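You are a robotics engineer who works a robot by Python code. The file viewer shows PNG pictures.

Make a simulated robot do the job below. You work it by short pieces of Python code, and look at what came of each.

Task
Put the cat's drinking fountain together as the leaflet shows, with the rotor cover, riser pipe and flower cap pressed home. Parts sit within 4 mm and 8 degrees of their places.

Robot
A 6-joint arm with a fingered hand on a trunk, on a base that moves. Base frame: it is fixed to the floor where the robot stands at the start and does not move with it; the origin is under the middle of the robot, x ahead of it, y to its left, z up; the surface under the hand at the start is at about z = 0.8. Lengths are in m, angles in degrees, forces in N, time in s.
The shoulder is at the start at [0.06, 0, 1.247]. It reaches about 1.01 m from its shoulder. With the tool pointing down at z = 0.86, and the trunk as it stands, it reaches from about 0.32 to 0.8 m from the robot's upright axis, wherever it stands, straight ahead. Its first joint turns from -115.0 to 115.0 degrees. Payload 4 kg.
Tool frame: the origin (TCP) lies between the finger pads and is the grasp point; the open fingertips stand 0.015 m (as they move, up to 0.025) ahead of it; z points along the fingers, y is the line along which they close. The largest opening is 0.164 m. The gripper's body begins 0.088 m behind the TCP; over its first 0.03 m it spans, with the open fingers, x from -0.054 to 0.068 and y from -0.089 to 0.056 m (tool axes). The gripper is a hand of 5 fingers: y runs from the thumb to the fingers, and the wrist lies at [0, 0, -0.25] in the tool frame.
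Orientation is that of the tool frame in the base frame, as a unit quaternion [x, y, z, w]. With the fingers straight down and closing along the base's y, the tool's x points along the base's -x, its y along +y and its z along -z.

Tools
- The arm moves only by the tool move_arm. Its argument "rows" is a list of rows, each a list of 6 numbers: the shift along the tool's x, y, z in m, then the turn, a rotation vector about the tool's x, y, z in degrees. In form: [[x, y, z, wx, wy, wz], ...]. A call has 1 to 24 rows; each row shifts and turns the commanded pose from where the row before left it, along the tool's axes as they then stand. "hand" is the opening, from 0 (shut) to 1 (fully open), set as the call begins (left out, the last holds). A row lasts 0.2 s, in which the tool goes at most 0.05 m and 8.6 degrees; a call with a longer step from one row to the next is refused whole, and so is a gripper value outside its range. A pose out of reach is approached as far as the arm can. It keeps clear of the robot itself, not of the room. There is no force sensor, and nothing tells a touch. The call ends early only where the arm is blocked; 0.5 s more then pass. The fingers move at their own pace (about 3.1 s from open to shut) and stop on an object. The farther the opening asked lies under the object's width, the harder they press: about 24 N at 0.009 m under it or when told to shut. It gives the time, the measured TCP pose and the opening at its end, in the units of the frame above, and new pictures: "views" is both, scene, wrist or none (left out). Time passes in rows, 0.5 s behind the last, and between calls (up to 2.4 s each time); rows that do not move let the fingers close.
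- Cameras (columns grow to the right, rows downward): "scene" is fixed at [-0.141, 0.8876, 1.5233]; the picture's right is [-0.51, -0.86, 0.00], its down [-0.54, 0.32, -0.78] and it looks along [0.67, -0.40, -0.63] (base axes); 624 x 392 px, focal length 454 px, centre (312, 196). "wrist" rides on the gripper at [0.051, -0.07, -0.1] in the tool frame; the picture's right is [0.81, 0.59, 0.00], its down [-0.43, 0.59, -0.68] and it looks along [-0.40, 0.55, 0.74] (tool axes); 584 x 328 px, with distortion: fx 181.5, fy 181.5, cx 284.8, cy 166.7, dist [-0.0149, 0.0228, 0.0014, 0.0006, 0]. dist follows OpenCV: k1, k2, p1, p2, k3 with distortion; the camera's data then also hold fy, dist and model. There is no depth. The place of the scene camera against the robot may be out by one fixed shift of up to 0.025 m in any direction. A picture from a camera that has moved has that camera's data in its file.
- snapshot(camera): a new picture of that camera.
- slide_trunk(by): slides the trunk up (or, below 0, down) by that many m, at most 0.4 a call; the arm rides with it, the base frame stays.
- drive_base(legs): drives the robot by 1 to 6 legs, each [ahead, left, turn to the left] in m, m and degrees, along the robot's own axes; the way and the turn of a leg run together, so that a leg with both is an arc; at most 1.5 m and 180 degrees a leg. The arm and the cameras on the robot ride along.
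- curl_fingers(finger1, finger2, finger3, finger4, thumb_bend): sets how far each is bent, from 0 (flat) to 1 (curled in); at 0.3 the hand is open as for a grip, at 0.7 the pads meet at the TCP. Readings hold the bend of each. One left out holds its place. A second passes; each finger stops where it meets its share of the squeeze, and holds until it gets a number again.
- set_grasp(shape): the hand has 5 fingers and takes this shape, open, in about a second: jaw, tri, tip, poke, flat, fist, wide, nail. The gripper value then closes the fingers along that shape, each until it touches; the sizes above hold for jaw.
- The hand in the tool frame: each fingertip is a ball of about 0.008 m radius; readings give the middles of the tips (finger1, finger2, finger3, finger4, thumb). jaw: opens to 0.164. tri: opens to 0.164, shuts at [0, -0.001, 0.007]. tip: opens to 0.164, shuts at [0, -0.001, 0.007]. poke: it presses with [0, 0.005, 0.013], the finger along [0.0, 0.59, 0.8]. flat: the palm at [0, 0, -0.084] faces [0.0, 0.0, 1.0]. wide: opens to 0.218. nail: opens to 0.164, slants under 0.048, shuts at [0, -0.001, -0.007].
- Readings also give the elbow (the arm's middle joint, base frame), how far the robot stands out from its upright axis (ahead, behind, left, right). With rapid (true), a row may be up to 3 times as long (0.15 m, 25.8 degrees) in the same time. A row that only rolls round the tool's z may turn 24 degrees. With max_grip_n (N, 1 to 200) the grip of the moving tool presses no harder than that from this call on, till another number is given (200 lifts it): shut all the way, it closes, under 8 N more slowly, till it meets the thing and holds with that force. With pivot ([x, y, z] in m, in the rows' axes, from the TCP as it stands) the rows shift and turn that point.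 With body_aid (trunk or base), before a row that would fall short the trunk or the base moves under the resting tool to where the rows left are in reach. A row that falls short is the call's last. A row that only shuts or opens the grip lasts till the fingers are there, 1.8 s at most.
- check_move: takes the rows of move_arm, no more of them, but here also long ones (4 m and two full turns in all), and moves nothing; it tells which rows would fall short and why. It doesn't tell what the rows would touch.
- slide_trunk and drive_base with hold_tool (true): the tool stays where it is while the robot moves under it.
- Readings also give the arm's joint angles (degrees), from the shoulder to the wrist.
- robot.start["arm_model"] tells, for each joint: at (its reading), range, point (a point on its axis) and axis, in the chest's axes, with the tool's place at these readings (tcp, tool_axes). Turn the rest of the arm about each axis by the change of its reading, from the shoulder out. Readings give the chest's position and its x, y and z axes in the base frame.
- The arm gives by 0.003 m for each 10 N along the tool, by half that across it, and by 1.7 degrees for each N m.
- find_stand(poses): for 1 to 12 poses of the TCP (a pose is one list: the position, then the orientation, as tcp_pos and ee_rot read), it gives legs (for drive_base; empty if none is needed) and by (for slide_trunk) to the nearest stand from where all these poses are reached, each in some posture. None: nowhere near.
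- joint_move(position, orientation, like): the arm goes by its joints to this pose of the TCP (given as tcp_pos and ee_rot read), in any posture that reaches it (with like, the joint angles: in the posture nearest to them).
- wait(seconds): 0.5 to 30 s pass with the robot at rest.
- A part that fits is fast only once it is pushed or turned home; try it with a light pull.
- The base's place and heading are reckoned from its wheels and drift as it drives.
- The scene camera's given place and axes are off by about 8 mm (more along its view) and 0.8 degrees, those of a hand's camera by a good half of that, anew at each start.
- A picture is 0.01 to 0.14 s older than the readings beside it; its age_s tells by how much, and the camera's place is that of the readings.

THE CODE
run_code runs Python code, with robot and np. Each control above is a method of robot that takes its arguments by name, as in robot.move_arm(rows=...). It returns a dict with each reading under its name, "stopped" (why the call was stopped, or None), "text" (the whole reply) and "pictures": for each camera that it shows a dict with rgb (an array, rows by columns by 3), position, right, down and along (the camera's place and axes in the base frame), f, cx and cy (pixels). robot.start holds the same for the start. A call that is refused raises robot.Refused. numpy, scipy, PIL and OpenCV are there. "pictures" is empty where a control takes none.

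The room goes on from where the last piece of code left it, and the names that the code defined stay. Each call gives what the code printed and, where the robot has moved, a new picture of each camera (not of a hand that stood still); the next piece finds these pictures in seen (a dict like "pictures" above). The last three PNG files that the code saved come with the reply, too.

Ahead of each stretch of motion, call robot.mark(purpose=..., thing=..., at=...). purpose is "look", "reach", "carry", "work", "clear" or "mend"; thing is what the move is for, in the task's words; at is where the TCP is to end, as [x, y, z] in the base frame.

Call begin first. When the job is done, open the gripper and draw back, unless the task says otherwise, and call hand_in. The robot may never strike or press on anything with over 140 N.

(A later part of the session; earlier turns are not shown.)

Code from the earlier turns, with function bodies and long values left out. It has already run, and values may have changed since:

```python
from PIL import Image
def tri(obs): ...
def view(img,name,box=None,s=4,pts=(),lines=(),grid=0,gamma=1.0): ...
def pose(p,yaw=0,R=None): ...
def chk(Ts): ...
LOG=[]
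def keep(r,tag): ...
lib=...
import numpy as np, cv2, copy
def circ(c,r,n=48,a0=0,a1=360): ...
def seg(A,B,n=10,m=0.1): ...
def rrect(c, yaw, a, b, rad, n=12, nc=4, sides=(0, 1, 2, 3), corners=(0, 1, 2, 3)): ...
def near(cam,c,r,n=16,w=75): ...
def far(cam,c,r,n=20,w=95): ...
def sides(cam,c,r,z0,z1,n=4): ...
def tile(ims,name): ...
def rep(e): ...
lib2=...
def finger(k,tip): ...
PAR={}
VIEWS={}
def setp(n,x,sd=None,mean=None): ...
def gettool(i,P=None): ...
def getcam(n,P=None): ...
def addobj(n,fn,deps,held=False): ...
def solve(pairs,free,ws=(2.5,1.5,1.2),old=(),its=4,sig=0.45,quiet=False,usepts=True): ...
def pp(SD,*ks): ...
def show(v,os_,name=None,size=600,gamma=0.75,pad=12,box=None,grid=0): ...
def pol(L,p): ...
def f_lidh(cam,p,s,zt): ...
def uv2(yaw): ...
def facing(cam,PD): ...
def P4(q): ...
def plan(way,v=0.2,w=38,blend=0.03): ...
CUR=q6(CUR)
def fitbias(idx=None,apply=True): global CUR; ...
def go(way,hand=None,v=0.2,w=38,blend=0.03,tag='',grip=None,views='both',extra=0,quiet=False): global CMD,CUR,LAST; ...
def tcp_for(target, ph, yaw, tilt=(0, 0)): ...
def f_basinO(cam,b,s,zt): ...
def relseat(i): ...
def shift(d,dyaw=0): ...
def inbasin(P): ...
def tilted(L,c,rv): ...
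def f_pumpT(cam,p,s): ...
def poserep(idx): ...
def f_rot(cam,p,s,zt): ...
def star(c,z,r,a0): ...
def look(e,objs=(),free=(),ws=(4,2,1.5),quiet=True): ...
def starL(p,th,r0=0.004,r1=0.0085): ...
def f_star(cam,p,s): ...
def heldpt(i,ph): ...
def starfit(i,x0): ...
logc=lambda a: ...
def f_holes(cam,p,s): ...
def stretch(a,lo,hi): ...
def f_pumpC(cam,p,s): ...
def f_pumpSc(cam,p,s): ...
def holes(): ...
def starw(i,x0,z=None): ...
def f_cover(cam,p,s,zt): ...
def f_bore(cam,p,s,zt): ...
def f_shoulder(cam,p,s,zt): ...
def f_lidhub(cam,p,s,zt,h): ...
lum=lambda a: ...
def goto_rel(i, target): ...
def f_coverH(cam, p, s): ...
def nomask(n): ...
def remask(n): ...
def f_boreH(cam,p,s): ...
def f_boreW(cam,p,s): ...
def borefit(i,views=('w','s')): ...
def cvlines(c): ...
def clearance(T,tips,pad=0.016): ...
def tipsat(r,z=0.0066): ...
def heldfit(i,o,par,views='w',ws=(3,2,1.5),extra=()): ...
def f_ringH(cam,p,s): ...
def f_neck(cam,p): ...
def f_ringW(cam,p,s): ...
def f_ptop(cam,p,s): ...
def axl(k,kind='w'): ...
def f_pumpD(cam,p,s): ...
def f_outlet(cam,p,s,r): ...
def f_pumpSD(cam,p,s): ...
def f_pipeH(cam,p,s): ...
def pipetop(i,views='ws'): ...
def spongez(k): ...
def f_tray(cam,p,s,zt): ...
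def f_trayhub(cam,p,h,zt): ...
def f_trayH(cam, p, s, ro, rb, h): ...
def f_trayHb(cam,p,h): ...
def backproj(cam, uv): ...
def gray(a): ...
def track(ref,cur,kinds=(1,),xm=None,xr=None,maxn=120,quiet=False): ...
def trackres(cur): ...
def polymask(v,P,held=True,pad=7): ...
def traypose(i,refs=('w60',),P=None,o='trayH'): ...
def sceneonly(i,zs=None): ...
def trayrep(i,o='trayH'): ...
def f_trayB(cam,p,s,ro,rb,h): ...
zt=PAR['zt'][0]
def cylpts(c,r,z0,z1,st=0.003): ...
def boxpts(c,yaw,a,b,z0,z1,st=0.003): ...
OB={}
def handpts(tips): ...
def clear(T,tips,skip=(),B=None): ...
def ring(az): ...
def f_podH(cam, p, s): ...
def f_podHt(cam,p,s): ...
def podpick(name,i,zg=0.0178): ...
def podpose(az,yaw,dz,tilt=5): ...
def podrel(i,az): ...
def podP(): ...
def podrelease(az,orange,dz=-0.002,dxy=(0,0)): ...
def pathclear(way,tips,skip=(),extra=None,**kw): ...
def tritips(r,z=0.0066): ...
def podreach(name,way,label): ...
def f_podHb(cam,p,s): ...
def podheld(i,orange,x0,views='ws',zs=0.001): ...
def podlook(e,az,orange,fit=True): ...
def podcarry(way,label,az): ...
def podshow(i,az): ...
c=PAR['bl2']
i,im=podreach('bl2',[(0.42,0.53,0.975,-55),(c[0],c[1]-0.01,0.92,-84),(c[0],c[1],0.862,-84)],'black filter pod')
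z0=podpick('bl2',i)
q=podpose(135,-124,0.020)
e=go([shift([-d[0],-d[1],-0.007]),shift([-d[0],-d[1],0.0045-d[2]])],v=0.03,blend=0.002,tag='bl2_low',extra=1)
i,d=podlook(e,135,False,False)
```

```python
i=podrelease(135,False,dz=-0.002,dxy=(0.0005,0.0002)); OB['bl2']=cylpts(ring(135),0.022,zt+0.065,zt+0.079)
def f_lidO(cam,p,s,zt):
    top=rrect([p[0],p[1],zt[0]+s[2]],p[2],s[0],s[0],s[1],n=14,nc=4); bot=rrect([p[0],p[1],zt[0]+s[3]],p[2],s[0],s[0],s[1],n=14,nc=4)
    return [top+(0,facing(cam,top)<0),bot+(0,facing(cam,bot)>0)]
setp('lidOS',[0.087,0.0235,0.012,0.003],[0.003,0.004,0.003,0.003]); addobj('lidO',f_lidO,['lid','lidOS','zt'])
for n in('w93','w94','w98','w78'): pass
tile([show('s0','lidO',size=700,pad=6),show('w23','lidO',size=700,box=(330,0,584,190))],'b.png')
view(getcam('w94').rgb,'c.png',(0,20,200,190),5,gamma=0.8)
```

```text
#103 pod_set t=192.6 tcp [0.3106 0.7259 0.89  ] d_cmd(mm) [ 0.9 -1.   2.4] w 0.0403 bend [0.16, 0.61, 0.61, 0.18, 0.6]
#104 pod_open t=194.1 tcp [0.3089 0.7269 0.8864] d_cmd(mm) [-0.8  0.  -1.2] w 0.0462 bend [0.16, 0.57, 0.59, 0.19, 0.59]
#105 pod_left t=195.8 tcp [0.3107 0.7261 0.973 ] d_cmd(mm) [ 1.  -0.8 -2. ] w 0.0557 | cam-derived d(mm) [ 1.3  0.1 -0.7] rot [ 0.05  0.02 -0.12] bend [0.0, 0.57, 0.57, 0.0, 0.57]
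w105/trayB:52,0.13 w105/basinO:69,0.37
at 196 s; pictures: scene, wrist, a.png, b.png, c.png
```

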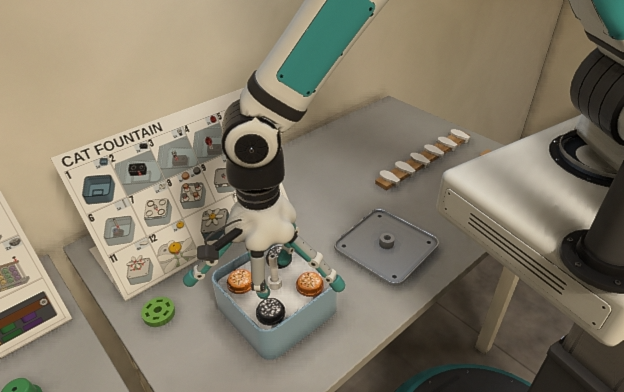

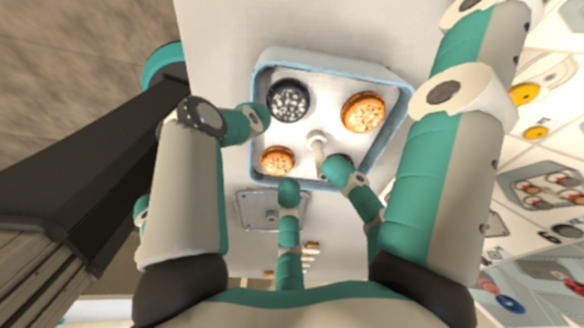

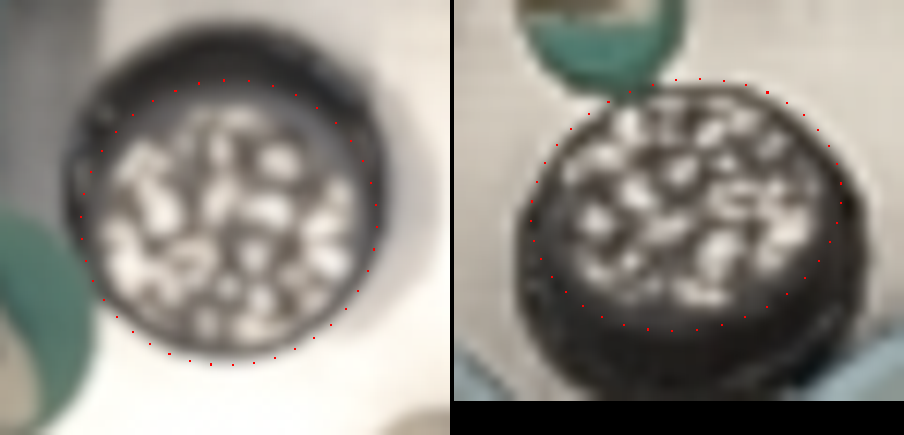

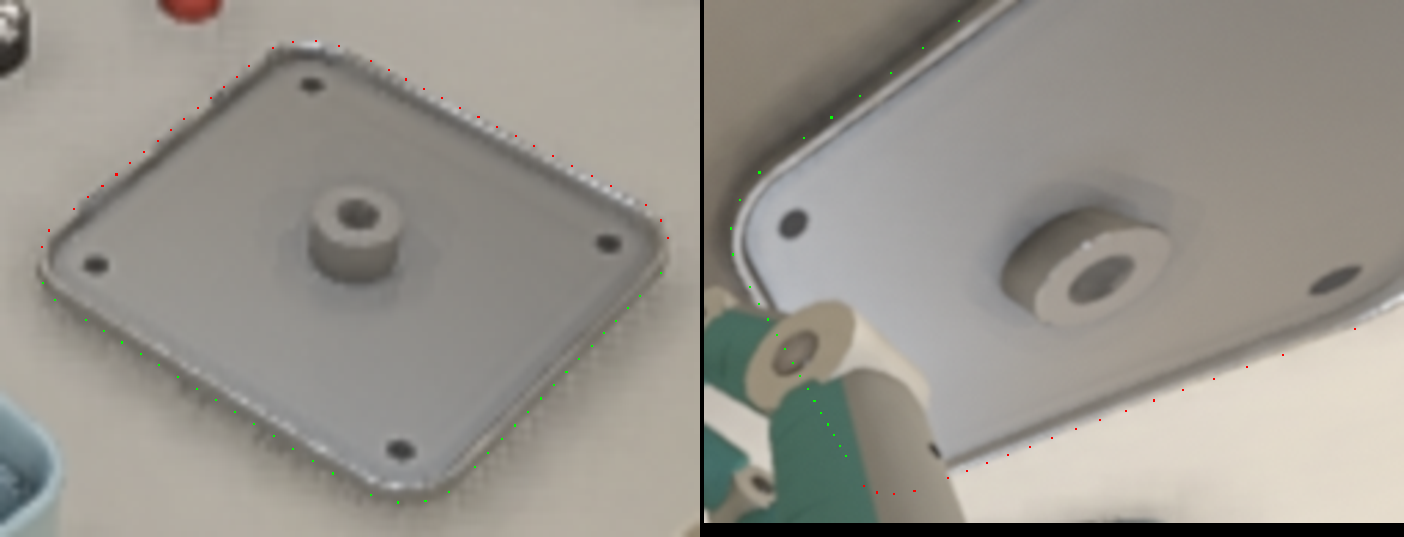

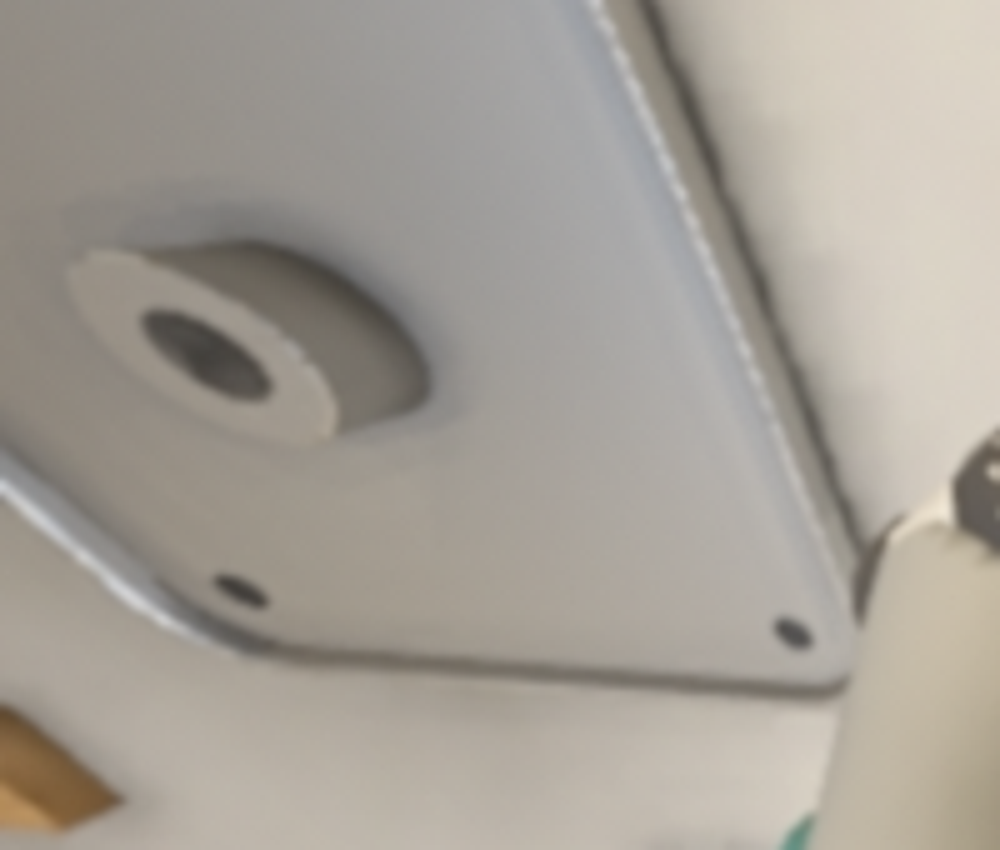

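```python
import inspect
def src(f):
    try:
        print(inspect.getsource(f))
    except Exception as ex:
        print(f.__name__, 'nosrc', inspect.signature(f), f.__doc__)
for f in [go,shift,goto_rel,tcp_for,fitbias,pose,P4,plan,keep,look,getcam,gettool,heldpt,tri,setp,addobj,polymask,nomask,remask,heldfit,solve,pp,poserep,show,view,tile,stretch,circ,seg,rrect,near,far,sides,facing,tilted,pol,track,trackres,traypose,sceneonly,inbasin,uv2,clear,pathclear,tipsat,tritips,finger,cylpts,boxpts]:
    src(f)
print(CUR, len(LOG))
print({k:np.round(v,4).tolist() for k,v in PAR.items() if not (k[0]=='p' and k[1:].isdigit())})
```

```text
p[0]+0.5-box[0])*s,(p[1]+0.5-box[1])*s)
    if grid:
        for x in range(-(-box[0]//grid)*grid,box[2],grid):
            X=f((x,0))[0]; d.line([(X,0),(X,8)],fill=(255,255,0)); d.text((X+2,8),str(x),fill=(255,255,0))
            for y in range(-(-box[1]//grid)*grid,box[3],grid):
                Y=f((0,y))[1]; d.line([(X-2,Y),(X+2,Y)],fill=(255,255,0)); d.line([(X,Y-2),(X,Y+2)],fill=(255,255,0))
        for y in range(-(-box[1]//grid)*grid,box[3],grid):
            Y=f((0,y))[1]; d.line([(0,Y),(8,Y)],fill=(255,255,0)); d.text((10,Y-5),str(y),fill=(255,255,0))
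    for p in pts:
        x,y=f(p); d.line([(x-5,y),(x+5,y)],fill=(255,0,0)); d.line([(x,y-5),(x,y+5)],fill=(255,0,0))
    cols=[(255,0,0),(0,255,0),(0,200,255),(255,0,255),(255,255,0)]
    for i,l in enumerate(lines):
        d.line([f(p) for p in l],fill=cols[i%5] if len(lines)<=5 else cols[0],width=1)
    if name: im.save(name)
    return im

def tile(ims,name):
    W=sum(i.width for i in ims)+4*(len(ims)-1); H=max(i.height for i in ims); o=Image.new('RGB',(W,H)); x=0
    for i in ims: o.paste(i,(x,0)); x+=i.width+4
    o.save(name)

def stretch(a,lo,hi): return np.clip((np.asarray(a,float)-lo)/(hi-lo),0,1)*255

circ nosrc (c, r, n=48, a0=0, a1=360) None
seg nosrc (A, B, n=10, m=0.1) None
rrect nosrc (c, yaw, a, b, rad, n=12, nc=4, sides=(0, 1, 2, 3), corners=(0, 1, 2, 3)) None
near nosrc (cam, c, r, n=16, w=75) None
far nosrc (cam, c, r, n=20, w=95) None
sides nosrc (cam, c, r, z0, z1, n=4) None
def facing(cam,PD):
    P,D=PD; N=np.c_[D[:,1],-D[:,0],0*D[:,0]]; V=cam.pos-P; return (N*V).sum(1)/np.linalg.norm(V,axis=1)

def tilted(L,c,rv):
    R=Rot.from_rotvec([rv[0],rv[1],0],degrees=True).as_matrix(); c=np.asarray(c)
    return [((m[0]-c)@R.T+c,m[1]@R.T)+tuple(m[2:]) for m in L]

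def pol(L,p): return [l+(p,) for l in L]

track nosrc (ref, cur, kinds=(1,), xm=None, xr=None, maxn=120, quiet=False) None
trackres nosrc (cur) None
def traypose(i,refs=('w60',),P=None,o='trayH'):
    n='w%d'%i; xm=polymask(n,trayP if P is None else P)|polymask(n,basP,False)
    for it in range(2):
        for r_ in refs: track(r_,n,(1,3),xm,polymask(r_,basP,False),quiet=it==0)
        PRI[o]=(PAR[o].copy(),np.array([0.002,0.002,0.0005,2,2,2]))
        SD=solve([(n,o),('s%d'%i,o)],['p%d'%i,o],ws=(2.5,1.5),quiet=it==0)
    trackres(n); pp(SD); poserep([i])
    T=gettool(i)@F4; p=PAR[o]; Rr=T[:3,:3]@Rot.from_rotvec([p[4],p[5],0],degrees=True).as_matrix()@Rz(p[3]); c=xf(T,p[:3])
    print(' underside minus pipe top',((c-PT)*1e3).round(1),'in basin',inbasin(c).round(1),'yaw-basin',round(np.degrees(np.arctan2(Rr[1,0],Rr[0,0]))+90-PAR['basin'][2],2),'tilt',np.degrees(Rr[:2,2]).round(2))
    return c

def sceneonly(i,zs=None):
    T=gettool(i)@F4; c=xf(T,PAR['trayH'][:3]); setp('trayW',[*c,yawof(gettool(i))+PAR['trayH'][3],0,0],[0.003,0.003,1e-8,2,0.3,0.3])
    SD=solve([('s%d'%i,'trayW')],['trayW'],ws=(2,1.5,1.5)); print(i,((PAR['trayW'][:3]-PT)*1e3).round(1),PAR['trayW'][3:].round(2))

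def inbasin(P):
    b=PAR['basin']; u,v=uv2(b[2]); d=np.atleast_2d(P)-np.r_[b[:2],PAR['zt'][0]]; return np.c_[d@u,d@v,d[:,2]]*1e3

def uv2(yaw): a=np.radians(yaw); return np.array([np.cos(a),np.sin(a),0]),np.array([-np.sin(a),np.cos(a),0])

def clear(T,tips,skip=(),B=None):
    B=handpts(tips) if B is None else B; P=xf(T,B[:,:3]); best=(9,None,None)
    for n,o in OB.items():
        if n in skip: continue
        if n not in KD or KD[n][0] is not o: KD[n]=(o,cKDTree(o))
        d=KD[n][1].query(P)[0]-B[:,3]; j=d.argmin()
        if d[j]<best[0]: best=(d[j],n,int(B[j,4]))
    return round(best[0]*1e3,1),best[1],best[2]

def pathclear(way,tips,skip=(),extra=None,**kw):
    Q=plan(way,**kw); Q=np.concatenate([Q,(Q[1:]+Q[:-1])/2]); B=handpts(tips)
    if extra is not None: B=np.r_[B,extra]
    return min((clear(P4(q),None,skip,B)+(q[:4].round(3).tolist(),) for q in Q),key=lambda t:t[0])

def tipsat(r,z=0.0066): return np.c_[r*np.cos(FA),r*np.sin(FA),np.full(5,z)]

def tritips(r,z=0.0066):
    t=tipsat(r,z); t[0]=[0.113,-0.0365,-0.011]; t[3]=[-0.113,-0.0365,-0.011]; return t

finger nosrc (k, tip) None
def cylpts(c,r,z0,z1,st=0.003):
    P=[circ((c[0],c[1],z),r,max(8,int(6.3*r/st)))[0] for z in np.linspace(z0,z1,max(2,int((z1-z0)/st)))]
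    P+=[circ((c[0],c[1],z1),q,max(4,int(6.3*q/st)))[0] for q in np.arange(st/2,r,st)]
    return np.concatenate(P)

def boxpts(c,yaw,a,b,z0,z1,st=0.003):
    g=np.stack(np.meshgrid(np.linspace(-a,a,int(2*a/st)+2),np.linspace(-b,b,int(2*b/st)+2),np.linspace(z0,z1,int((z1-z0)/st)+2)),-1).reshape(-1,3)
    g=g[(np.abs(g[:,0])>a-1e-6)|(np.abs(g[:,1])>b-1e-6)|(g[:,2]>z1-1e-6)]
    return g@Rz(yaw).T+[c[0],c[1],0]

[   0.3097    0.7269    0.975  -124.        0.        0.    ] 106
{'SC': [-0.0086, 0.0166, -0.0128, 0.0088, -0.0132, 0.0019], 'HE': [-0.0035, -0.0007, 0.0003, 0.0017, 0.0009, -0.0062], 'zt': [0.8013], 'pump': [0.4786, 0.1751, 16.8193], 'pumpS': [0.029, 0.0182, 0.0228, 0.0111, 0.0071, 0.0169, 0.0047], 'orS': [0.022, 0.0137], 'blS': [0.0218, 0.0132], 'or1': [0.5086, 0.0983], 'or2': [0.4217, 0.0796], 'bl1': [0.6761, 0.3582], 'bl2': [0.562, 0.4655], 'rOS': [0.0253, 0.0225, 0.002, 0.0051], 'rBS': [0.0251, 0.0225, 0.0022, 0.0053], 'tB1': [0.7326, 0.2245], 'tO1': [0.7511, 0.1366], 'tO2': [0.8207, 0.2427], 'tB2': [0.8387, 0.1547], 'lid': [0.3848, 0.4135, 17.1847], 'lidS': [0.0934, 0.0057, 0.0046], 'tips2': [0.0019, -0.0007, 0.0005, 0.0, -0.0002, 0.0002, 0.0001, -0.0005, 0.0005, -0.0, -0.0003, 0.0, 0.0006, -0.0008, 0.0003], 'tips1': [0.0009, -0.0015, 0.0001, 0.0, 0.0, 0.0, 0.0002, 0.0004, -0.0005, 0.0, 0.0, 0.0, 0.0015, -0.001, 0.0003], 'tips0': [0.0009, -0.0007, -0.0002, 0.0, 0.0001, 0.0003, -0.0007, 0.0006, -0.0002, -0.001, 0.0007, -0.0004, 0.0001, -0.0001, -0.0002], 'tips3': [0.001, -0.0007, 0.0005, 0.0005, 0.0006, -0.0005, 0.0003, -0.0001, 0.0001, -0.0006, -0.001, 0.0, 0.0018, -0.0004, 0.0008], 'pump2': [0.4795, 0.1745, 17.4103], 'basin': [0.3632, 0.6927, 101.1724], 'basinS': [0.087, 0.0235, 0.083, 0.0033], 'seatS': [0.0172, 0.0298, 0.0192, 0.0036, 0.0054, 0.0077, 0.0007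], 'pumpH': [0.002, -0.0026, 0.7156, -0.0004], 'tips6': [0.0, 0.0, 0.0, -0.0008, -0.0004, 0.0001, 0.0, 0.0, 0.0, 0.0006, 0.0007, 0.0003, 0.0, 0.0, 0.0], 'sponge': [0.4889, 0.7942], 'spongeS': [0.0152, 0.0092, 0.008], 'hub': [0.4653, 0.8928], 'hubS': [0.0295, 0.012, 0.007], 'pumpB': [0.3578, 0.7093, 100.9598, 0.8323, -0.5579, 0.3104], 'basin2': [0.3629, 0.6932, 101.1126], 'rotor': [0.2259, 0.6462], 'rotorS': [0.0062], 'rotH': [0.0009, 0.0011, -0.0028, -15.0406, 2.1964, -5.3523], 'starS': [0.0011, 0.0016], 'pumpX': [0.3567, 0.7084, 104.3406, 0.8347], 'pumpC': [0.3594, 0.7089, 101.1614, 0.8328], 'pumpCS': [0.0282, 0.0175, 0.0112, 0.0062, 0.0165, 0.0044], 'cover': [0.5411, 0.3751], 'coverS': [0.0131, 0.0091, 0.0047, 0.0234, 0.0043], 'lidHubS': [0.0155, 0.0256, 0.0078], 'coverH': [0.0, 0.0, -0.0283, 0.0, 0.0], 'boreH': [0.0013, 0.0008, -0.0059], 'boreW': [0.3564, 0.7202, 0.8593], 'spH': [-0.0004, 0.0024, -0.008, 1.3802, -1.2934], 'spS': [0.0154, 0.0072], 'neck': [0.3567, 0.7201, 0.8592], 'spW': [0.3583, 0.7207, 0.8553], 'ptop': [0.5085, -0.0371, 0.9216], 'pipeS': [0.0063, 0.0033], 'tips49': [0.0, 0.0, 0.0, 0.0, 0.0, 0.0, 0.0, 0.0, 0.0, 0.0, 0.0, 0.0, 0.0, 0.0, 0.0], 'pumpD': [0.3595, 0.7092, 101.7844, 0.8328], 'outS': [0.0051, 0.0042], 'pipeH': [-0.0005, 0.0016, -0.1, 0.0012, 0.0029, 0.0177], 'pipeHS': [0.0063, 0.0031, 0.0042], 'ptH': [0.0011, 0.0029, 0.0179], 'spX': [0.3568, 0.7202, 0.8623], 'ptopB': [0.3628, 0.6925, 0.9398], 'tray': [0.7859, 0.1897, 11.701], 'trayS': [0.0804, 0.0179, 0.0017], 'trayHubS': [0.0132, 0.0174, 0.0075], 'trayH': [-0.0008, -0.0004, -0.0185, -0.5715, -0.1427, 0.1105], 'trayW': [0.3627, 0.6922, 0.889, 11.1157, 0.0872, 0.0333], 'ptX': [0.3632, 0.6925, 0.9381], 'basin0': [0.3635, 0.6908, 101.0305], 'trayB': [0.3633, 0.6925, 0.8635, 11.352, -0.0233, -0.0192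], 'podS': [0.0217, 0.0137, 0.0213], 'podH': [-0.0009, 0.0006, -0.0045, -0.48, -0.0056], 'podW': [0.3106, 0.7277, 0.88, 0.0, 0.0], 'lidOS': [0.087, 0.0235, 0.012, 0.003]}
at 196 s; pictures: none, as the robot has not moved
```

```python
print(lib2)
r=robot.snapshot(camera='scene'); Image.fromarray(r['pictures']['scene']['rgb']).resize((1248,784),Image.LANCZOS).save('sc.png')
r=robot.snapshot(camera='wrist'); Image.fromarray(r['pictures']['wrist']['rgb']).resize((1168,656),Image.LANCZOS).save('wr.png')
```

```text
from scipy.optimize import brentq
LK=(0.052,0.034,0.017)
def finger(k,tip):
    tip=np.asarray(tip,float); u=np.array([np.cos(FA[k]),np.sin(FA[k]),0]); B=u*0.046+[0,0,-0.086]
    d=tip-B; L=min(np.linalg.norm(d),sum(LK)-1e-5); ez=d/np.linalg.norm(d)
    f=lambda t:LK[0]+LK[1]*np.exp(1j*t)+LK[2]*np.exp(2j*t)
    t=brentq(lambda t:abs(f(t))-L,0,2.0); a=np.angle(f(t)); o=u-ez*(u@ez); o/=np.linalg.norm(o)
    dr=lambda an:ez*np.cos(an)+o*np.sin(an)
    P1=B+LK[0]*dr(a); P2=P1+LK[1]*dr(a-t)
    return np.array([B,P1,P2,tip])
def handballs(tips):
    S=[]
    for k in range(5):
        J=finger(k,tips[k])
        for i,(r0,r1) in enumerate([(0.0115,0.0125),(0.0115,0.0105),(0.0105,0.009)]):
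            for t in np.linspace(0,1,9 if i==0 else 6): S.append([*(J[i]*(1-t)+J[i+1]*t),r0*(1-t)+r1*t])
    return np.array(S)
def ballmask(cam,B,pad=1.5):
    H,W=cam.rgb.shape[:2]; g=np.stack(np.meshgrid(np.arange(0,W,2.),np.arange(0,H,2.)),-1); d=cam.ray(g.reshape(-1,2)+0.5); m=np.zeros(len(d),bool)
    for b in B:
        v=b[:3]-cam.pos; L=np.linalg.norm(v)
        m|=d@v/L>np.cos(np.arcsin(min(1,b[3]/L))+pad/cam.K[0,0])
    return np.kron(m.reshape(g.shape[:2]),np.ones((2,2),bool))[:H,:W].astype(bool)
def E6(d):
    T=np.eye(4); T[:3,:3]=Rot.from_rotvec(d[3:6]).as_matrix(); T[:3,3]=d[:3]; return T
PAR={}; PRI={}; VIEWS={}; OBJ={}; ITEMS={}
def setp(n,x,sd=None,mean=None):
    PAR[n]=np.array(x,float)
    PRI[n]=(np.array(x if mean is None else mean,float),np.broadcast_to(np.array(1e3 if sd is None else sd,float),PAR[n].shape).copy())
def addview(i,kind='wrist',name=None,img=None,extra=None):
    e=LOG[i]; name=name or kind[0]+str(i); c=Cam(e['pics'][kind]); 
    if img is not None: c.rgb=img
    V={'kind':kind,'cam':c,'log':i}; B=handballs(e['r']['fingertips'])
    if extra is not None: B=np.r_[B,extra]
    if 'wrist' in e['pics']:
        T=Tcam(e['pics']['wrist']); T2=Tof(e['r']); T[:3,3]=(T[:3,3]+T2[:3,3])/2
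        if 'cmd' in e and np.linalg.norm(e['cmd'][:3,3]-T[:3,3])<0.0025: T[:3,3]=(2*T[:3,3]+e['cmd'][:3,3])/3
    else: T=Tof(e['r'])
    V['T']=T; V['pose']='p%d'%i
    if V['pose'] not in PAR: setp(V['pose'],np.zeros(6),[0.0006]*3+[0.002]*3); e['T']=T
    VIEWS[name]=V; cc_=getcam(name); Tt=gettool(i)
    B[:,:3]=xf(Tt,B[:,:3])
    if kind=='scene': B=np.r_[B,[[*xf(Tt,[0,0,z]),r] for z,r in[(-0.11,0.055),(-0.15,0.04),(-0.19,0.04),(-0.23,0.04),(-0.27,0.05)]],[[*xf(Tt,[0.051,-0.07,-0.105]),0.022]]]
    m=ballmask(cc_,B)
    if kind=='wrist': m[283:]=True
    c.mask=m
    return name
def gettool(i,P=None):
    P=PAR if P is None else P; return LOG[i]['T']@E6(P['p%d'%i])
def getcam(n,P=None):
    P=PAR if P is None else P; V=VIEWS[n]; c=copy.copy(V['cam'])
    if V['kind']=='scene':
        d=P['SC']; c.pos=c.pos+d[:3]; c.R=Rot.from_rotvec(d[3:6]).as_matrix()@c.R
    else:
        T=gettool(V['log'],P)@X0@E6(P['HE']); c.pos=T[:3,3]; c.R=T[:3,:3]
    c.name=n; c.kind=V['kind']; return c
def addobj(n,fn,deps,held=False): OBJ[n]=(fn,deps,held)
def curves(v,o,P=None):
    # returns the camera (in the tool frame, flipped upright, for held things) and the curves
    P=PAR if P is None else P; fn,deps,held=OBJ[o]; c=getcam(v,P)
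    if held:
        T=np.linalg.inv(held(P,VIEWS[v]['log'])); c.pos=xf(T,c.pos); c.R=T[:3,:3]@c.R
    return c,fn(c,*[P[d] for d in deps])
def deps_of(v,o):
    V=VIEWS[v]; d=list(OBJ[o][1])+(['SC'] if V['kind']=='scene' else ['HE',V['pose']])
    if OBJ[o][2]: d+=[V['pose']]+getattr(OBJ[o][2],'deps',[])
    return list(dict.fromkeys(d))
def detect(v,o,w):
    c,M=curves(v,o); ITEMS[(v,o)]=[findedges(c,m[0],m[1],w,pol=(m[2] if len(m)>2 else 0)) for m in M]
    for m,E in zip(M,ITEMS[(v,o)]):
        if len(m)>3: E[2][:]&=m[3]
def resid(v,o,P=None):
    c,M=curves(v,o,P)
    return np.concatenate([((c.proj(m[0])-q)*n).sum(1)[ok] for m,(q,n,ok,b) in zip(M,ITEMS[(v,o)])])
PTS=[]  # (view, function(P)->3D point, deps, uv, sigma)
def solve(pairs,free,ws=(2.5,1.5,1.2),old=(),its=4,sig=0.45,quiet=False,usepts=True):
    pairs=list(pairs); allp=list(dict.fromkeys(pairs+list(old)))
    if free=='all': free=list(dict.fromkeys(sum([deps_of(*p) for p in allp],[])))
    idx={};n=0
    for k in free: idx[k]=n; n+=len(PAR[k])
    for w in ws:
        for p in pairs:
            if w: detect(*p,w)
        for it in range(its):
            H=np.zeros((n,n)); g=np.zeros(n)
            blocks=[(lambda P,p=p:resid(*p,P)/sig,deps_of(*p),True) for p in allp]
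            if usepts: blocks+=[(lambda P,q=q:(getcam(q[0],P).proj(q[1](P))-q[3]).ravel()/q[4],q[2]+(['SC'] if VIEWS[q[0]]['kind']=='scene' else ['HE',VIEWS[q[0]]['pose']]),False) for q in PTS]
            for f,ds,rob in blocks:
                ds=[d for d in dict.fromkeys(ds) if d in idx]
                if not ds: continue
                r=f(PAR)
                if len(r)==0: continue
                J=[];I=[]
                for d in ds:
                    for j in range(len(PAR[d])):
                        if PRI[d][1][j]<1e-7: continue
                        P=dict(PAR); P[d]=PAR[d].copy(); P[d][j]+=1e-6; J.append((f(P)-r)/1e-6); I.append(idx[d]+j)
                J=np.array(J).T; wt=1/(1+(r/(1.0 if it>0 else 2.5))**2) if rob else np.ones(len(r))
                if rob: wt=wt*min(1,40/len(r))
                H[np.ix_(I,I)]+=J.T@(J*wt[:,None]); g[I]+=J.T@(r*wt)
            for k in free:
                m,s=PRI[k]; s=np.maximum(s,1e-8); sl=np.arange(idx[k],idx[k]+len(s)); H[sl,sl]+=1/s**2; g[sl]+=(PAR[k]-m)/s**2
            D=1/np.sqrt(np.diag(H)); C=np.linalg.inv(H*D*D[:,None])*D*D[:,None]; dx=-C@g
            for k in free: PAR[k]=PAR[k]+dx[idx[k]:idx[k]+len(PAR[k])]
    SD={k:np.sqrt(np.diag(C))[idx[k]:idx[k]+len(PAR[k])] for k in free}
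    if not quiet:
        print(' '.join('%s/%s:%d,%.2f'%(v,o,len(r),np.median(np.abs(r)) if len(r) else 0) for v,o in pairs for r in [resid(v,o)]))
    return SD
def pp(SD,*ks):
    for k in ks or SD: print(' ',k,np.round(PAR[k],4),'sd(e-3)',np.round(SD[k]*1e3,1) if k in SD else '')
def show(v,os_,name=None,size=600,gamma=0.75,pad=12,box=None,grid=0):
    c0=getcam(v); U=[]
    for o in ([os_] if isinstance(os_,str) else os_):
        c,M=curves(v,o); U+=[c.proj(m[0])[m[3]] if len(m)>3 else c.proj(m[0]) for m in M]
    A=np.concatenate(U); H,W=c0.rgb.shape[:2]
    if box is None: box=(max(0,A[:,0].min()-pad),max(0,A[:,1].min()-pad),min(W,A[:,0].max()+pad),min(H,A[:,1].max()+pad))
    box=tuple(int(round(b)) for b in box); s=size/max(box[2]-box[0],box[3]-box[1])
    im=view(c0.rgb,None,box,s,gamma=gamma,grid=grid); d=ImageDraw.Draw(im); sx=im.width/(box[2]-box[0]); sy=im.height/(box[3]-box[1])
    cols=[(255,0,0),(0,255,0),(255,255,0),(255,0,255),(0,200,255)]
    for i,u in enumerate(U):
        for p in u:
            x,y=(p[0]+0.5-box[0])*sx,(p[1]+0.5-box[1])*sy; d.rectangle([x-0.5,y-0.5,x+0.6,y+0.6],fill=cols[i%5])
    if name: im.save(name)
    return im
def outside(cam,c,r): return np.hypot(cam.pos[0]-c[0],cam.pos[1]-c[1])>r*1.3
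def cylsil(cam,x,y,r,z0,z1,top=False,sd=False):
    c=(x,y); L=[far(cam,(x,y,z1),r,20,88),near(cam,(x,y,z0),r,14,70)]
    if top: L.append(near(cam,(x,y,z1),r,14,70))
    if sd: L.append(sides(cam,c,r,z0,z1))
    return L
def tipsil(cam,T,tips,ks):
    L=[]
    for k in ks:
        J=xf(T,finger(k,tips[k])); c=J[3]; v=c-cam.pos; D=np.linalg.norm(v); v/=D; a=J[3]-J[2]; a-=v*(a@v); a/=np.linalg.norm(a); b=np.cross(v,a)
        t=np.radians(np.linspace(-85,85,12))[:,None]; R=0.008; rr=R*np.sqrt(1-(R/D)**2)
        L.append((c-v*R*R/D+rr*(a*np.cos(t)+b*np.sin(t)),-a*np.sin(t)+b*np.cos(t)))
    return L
at 196 s; pictures: sc.png, wr.png
```

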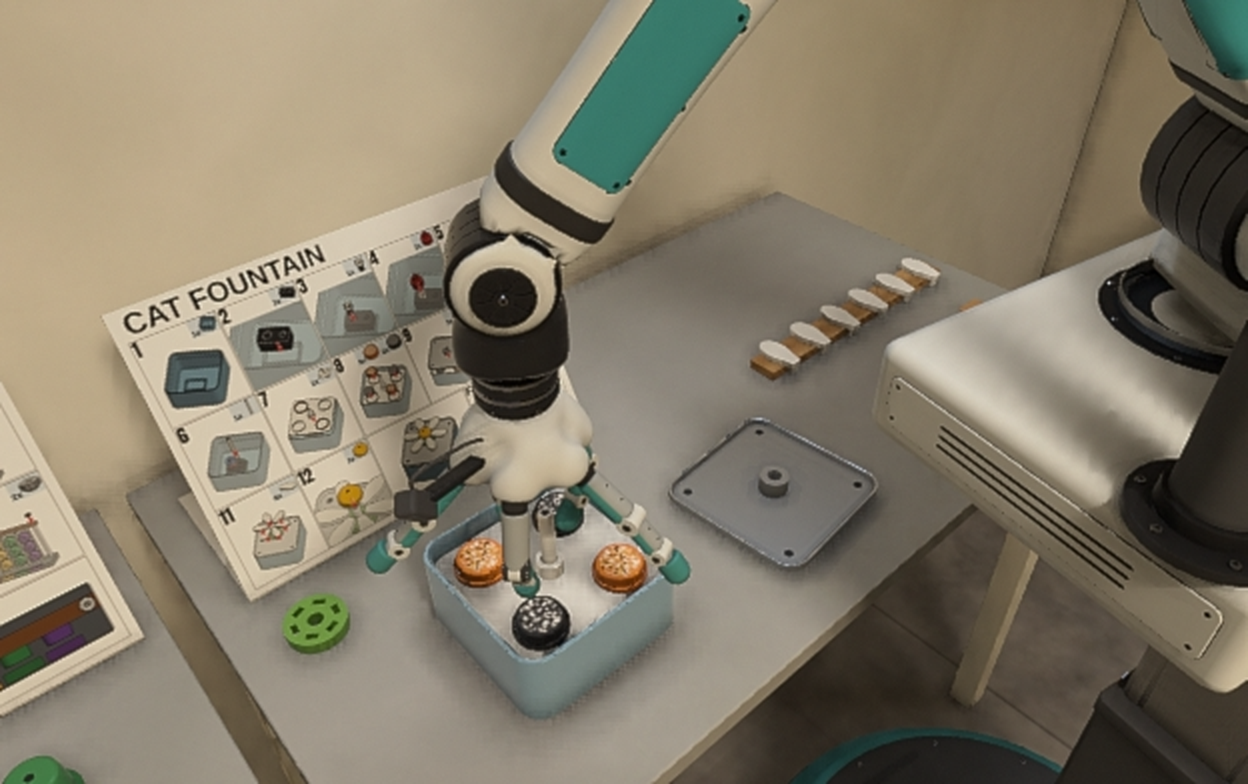

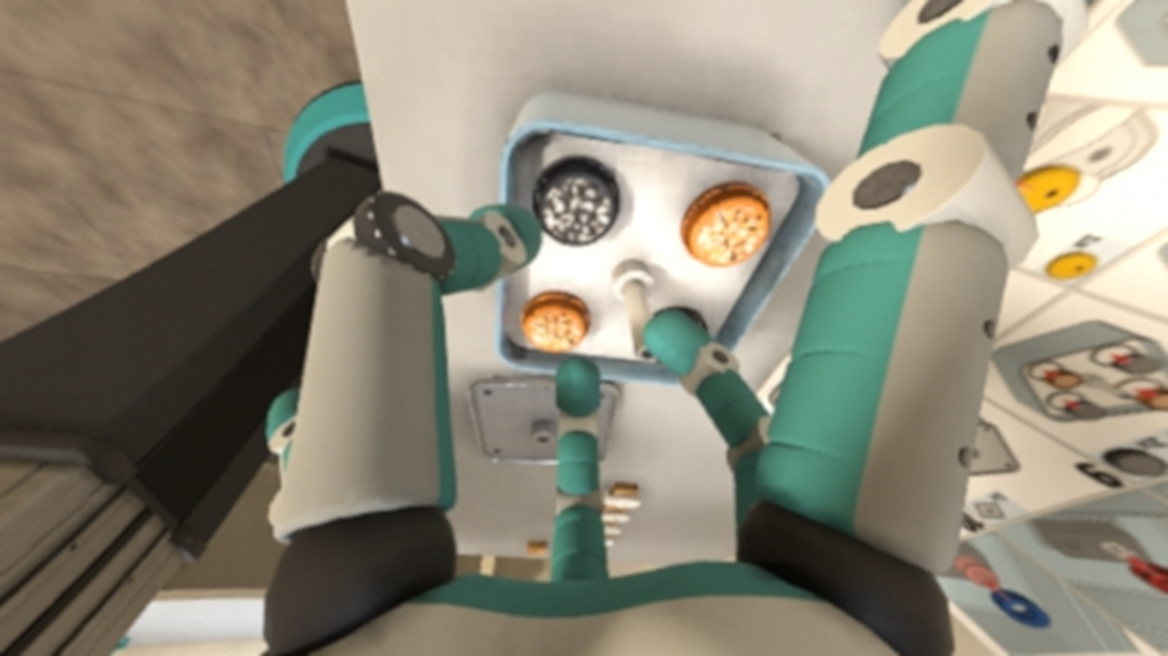

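```python
print(lib)
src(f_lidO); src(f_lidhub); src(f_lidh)
# list views that see the lid, with scale
L=np.r_[PAR['lid'][:2],zt+0.005]
for n,V in VIEWS.items():
    if V['kind']!='wrist': continue
    c=getcam(n); d=(L-c.pos); 
    if d@c.R[:,2]<0.02: continue
    uv=c.proj(L[None])[0]; 
    if 0<uv[0]<584 and 0<uv[1]<283:
        P=rrect(np.r_[L[:2],zt+0.01],PAR['lid'][2],0.087,0.087,0.0235)[0]; U=np.round(c.proj(P)).astype(int); ok=(U[:,0]>=0)&(U[:,0]<584)&(U[:,1]>=0)&(U[:,1]<328)
        m=c.mask if c.mask is not None else V['mask0']
        vis=(~m[U[ok,1],U[ok,0]]).sum()/len(U)
        print(n,round(np.linalg.norm(d),3),uv.round(),round(vis,2),end=' | ')
```

```text
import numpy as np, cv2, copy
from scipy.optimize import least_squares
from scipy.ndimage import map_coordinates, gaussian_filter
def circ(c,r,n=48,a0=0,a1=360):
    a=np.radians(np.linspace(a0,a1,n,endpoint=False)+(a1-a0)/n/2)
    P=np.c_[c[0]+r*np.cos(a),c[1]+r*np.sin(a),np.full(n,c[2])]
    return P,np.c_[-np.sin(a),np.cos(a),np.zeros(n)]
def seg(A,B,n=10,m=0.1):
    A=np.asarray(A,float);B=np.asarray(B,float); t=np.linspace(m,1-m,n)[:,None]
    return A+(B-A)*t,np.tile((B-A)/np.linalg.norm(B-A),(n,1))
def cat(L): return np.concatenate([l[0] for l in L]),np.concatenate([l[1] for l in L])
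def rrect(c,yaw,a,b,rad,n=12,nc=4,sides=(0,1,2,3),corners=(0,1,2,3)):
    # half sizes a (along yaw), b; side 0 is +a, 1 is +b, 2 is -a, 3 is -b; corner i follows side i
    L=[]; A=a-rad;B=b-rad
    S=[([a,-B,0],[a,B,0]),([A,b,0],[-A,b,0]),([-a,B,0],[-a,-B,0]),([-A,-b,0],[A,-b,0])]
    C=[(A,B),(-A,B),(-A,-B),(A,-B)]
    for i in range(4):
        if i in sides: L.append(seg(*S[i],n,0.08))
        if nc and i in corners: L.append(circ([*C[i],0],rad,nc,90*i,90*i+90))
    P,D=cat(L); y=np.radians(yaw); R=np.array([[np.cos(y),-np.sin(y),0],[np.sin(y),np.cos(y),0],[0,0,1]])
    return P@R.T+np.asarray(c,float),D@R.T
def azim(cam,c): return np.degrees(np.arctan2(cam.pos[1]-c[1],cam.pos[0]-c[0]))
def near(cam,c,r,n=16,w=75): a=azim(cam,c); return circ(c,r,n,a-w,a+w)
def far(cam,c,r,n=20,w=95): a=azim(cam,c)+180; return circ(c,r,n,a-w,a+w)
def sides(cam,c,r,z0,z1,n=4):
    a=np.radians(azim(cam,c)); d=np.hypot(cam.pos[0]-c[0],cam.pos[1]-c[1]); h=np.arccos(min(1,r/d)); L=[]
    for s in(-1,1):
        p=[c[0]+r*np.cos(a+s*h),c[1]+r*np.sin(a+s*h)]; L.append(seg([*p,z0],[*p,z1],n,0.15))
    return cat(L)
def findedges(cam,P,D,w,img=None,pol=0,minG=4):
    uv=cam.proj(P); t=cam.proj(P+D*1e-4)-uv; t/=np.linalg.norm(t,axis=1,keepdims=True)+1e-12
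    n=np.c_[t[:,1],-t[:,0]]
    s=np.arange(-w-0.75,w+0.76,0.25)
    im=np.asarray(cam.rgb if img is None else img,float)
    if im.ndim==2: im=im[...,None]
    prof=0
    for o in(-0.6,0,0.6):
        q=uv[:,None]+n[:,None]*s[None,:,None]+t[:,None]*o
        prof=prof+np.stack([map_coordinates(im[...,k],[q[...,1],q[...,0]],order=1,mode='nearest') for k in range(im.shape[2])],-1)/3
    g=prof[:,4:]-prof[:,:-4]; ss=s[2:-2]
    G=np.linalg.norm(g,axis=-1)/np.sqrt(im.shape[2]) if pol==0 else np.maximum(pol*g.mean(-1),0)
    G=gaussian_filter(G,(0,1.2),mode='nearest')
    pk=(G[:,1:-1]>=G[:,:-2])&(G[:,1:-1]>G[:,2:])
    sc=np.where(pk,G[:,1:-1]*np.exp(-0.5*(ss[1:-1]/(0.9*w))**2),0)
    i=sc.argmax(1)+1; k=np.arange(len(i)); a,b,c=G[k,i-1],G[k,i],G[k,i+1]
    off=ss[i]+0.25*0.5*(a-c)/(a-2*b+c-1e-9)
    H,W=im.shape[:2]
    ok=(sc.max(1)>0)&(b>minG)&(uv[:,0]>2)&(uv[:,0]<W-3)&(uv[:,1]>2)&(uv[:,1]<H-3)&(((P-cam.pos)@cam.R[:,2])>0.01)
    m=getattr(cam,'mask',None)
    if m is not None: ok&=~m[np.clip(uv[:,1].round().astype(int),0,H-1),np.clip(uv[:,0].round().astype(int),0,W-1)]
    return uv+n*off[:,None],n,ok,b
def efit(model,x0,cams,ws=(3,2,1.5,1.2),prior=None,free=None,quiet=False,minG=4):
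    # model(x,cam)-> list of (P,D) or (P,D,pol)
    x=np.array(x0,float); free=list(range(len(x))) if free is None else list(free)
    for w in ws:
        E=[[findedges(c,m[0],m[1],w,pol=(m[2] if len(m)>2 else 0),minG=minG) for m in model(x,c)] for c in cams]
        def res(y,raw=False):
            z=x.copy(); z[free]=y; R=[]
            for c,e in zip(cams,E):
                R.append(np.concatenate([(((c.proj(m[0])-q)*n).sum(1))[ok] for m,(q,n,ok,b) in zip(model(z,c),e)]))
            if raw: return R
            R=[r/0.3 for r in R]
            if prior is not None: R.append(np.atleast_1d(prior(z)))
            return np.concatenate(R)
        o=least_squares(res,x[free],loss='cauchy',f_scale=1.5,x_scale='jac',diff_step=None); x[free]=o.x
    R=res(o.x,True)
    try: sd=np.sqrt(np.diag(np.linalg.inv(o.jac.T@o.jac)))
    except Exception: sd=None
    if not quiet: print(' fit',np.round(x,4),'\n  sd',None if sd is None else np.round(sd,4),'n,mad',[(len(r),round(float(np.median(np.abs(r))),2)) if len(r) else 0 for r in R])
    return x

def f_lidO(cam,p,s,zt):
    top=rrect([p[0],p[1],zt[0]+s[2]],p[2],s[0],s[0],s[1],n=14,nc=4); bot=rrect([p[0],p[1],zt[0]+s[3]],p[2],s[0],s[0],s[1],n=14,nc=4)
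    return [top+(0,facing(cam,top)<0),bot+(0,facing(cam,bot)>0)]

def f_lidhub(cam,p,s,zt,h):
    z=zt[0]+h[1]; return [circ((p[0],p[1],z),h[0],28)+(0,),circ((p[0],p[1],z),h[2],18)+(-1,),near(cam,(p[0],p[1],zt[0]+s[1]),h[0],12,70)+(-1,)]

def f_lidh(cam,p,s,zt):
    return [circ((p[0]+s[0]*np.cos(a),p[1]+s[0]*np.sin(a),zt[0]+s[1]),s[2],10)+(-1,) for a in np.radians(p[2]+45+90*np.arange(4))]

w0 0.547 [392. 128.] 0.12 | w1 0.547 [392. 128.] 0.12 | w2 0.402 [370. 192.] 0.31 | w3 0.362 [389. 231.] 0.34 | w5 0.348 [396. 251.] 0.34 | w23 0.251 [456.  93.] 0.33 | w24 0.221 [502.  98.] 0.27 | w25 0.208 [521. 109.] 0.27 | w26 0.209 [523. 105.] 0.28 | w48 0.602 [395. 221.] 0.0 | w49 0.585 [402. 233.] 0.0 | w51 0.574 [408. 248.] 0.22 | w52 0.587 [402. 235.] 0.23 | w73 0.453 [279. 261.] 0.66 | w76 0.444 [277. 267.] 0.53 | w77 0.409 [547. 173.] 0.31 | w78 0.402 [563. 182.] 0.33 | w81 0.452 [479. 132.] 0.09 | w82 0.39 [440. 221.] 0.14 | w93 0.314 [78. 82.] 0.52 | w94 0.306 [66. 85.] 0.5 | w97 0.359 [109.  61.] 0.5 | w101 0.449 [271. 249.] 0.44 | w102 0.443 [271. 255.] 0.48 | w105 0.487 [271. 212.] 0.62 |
at 196 s; pictures: none, as the robot has not moved
```

```python
ims=[show(n,['lidO'],size=520,pad=10) for n in ['w23','w93','w73']]; tile(ims,'a.png')
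ims=[show(n,['lidO'],size=780,pad=10) for n in ['s0','s105']]; tile(ims,'b.png')
c=getcam('s0'); uv=c.proj(np.array([[*PAR['lid'][:2],zt]]))[0]
view(c.rgb,'c.png',(int(uv[0]-62),int(uv[1]-48),int(uv[0]+62),int(uv[1]+45)),10,gamma=0.8)
```

```text
at 196 s; pictures: a.png, b.png, c.png
```

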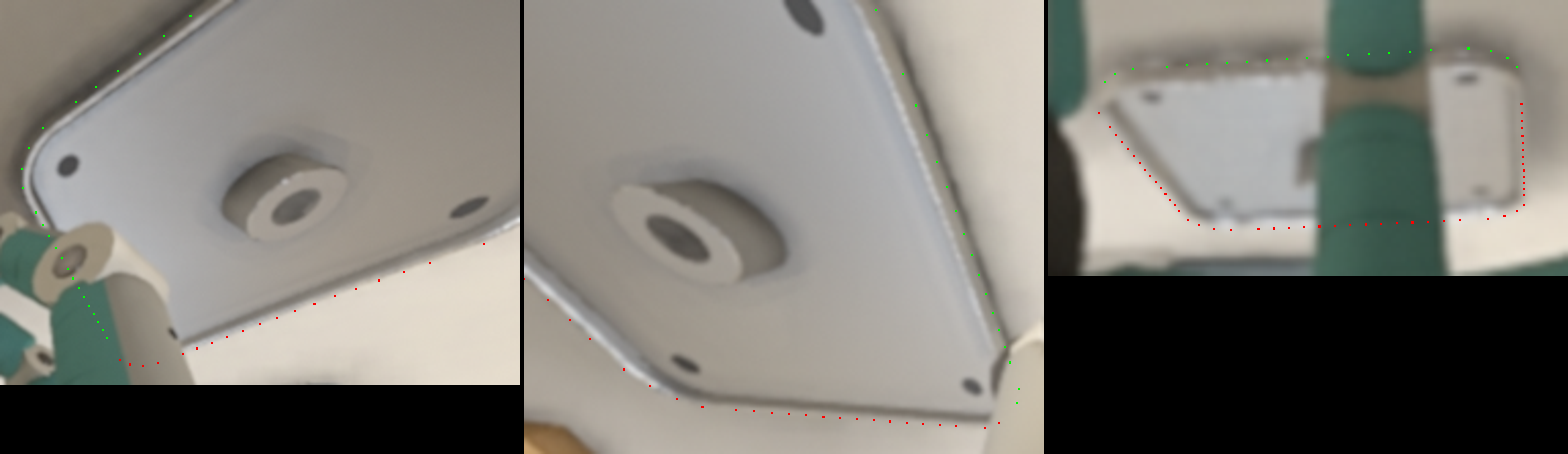

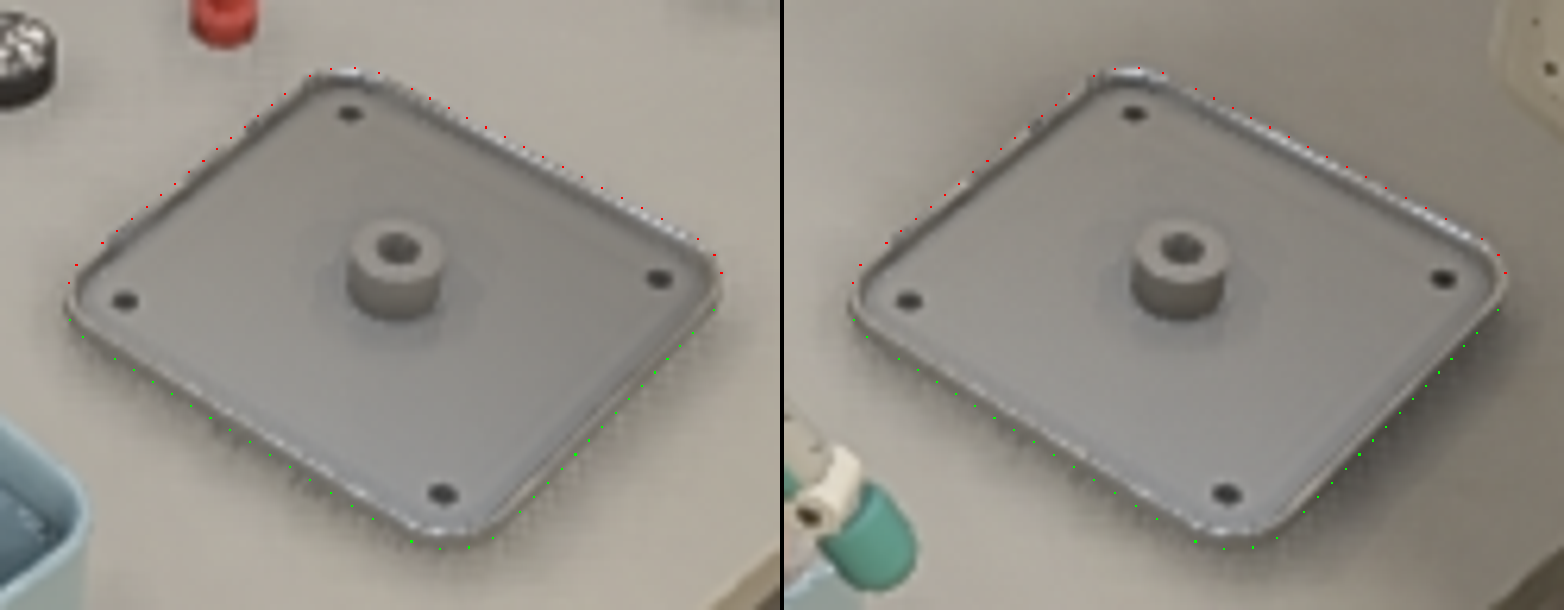

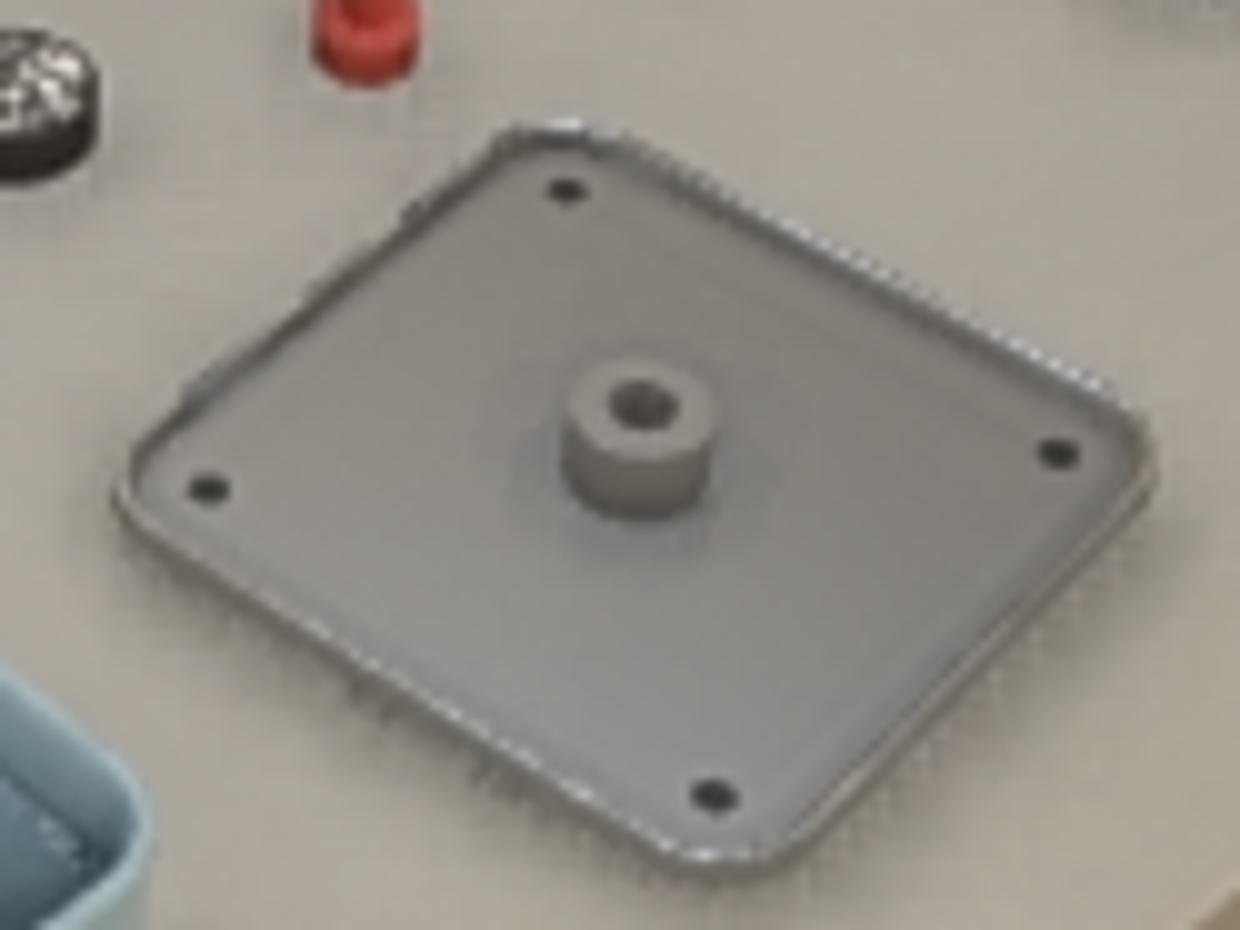

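```python
setp('lidOS',[0.086,0.0225,0.010,0.004],[0.002,0.003,0.003,0.003])
vs=['w23','w24','w25','w93','w94','w97','w73','s0']
SD=solve([(n,'lidO') for n in vs],['lidOS'],ws=(2.5,1.5,1.2)); pp(SD)
ims=[show(n,['lidO','lidhub','lidh'],size=520,pad=10) for n in ['w23','w93','s0']]; tile(ims,'a.png')
print(OB.keys())
c=PAR['lid']
way=[[0.36,0.58,0.975,-50,0,0],[c[0],c[1],0.93,5,0,0],[c[0],c[1],0.875,c[2],0,0]]
print(pathclear(way,tipsat(0.09),blend=0.06),pathclear(way,tipsat(0.032),blend=0.06))
Q=plan(way,0.22,40,0.06); print(len(Q))
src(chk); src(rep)
for i in range(58,74): print(i,LOG[i]['tag'],np.round(LOG[i]['r']['tcp_pos'],4),LOG[i]['r'].get('opening'), list(LOG[i]['pics']))
```

```text
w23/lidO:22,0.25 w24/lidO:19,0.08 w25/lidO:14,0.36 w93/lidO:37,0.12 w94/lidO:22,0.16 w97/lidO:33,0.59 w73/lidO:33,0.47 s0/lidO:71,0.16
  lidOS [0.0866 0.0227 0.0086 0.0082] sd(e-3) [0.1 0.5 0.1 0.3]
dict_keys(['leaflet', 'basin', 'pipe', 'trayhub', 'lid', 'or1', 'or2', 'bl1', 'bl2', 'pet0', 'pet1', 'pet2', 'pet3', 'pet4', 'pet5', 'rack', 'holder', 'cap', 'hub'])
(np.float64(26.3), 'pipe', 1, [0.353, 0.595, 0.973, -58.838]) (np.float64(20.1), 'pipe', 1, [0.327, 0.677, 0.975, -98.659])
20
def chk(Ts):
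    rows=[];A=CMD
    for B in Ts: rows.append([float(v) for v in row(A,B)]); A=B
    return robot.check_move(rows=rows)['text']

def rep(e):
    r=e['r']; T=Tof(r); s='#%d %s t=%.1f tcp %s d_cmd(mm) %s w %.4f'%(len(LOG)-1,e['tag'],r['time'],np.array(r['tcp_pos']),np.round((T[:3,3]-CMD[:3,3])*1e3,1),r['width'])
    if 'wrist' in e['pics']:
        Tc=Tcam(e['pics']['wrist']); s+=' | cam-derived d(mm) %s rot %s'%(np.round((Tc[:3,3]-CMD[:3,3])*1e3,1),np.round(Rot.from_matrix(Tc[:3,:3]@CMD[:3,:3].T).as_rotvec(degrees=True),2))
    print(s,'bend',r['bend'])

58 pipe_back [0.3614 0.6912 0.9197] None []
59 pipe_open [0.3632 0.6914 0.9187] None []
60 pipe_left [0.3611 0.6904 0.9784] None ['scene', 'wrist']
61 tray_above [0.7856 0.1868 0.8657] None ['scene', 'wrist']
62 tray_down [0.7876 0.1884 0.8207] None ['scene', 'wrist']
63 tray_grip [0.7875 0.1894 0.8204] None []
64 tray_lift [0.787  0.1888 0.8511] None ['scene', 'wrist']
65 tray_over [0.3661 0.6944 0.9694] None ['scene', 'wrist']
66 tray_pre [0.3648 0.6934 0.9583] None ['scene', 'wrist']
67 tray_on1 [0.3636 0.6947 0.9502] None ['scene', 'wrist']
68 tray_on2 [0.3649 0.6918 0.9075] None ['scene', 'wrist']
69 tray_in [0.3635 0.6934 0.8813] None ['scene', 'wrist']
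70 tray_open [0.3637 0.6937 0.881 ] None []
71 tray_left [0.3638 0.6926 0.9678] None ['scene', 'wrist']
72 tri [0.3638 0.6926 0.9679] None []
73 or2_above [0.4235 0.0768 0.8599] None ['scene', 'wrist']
at 196 s; pictures: a.png
```

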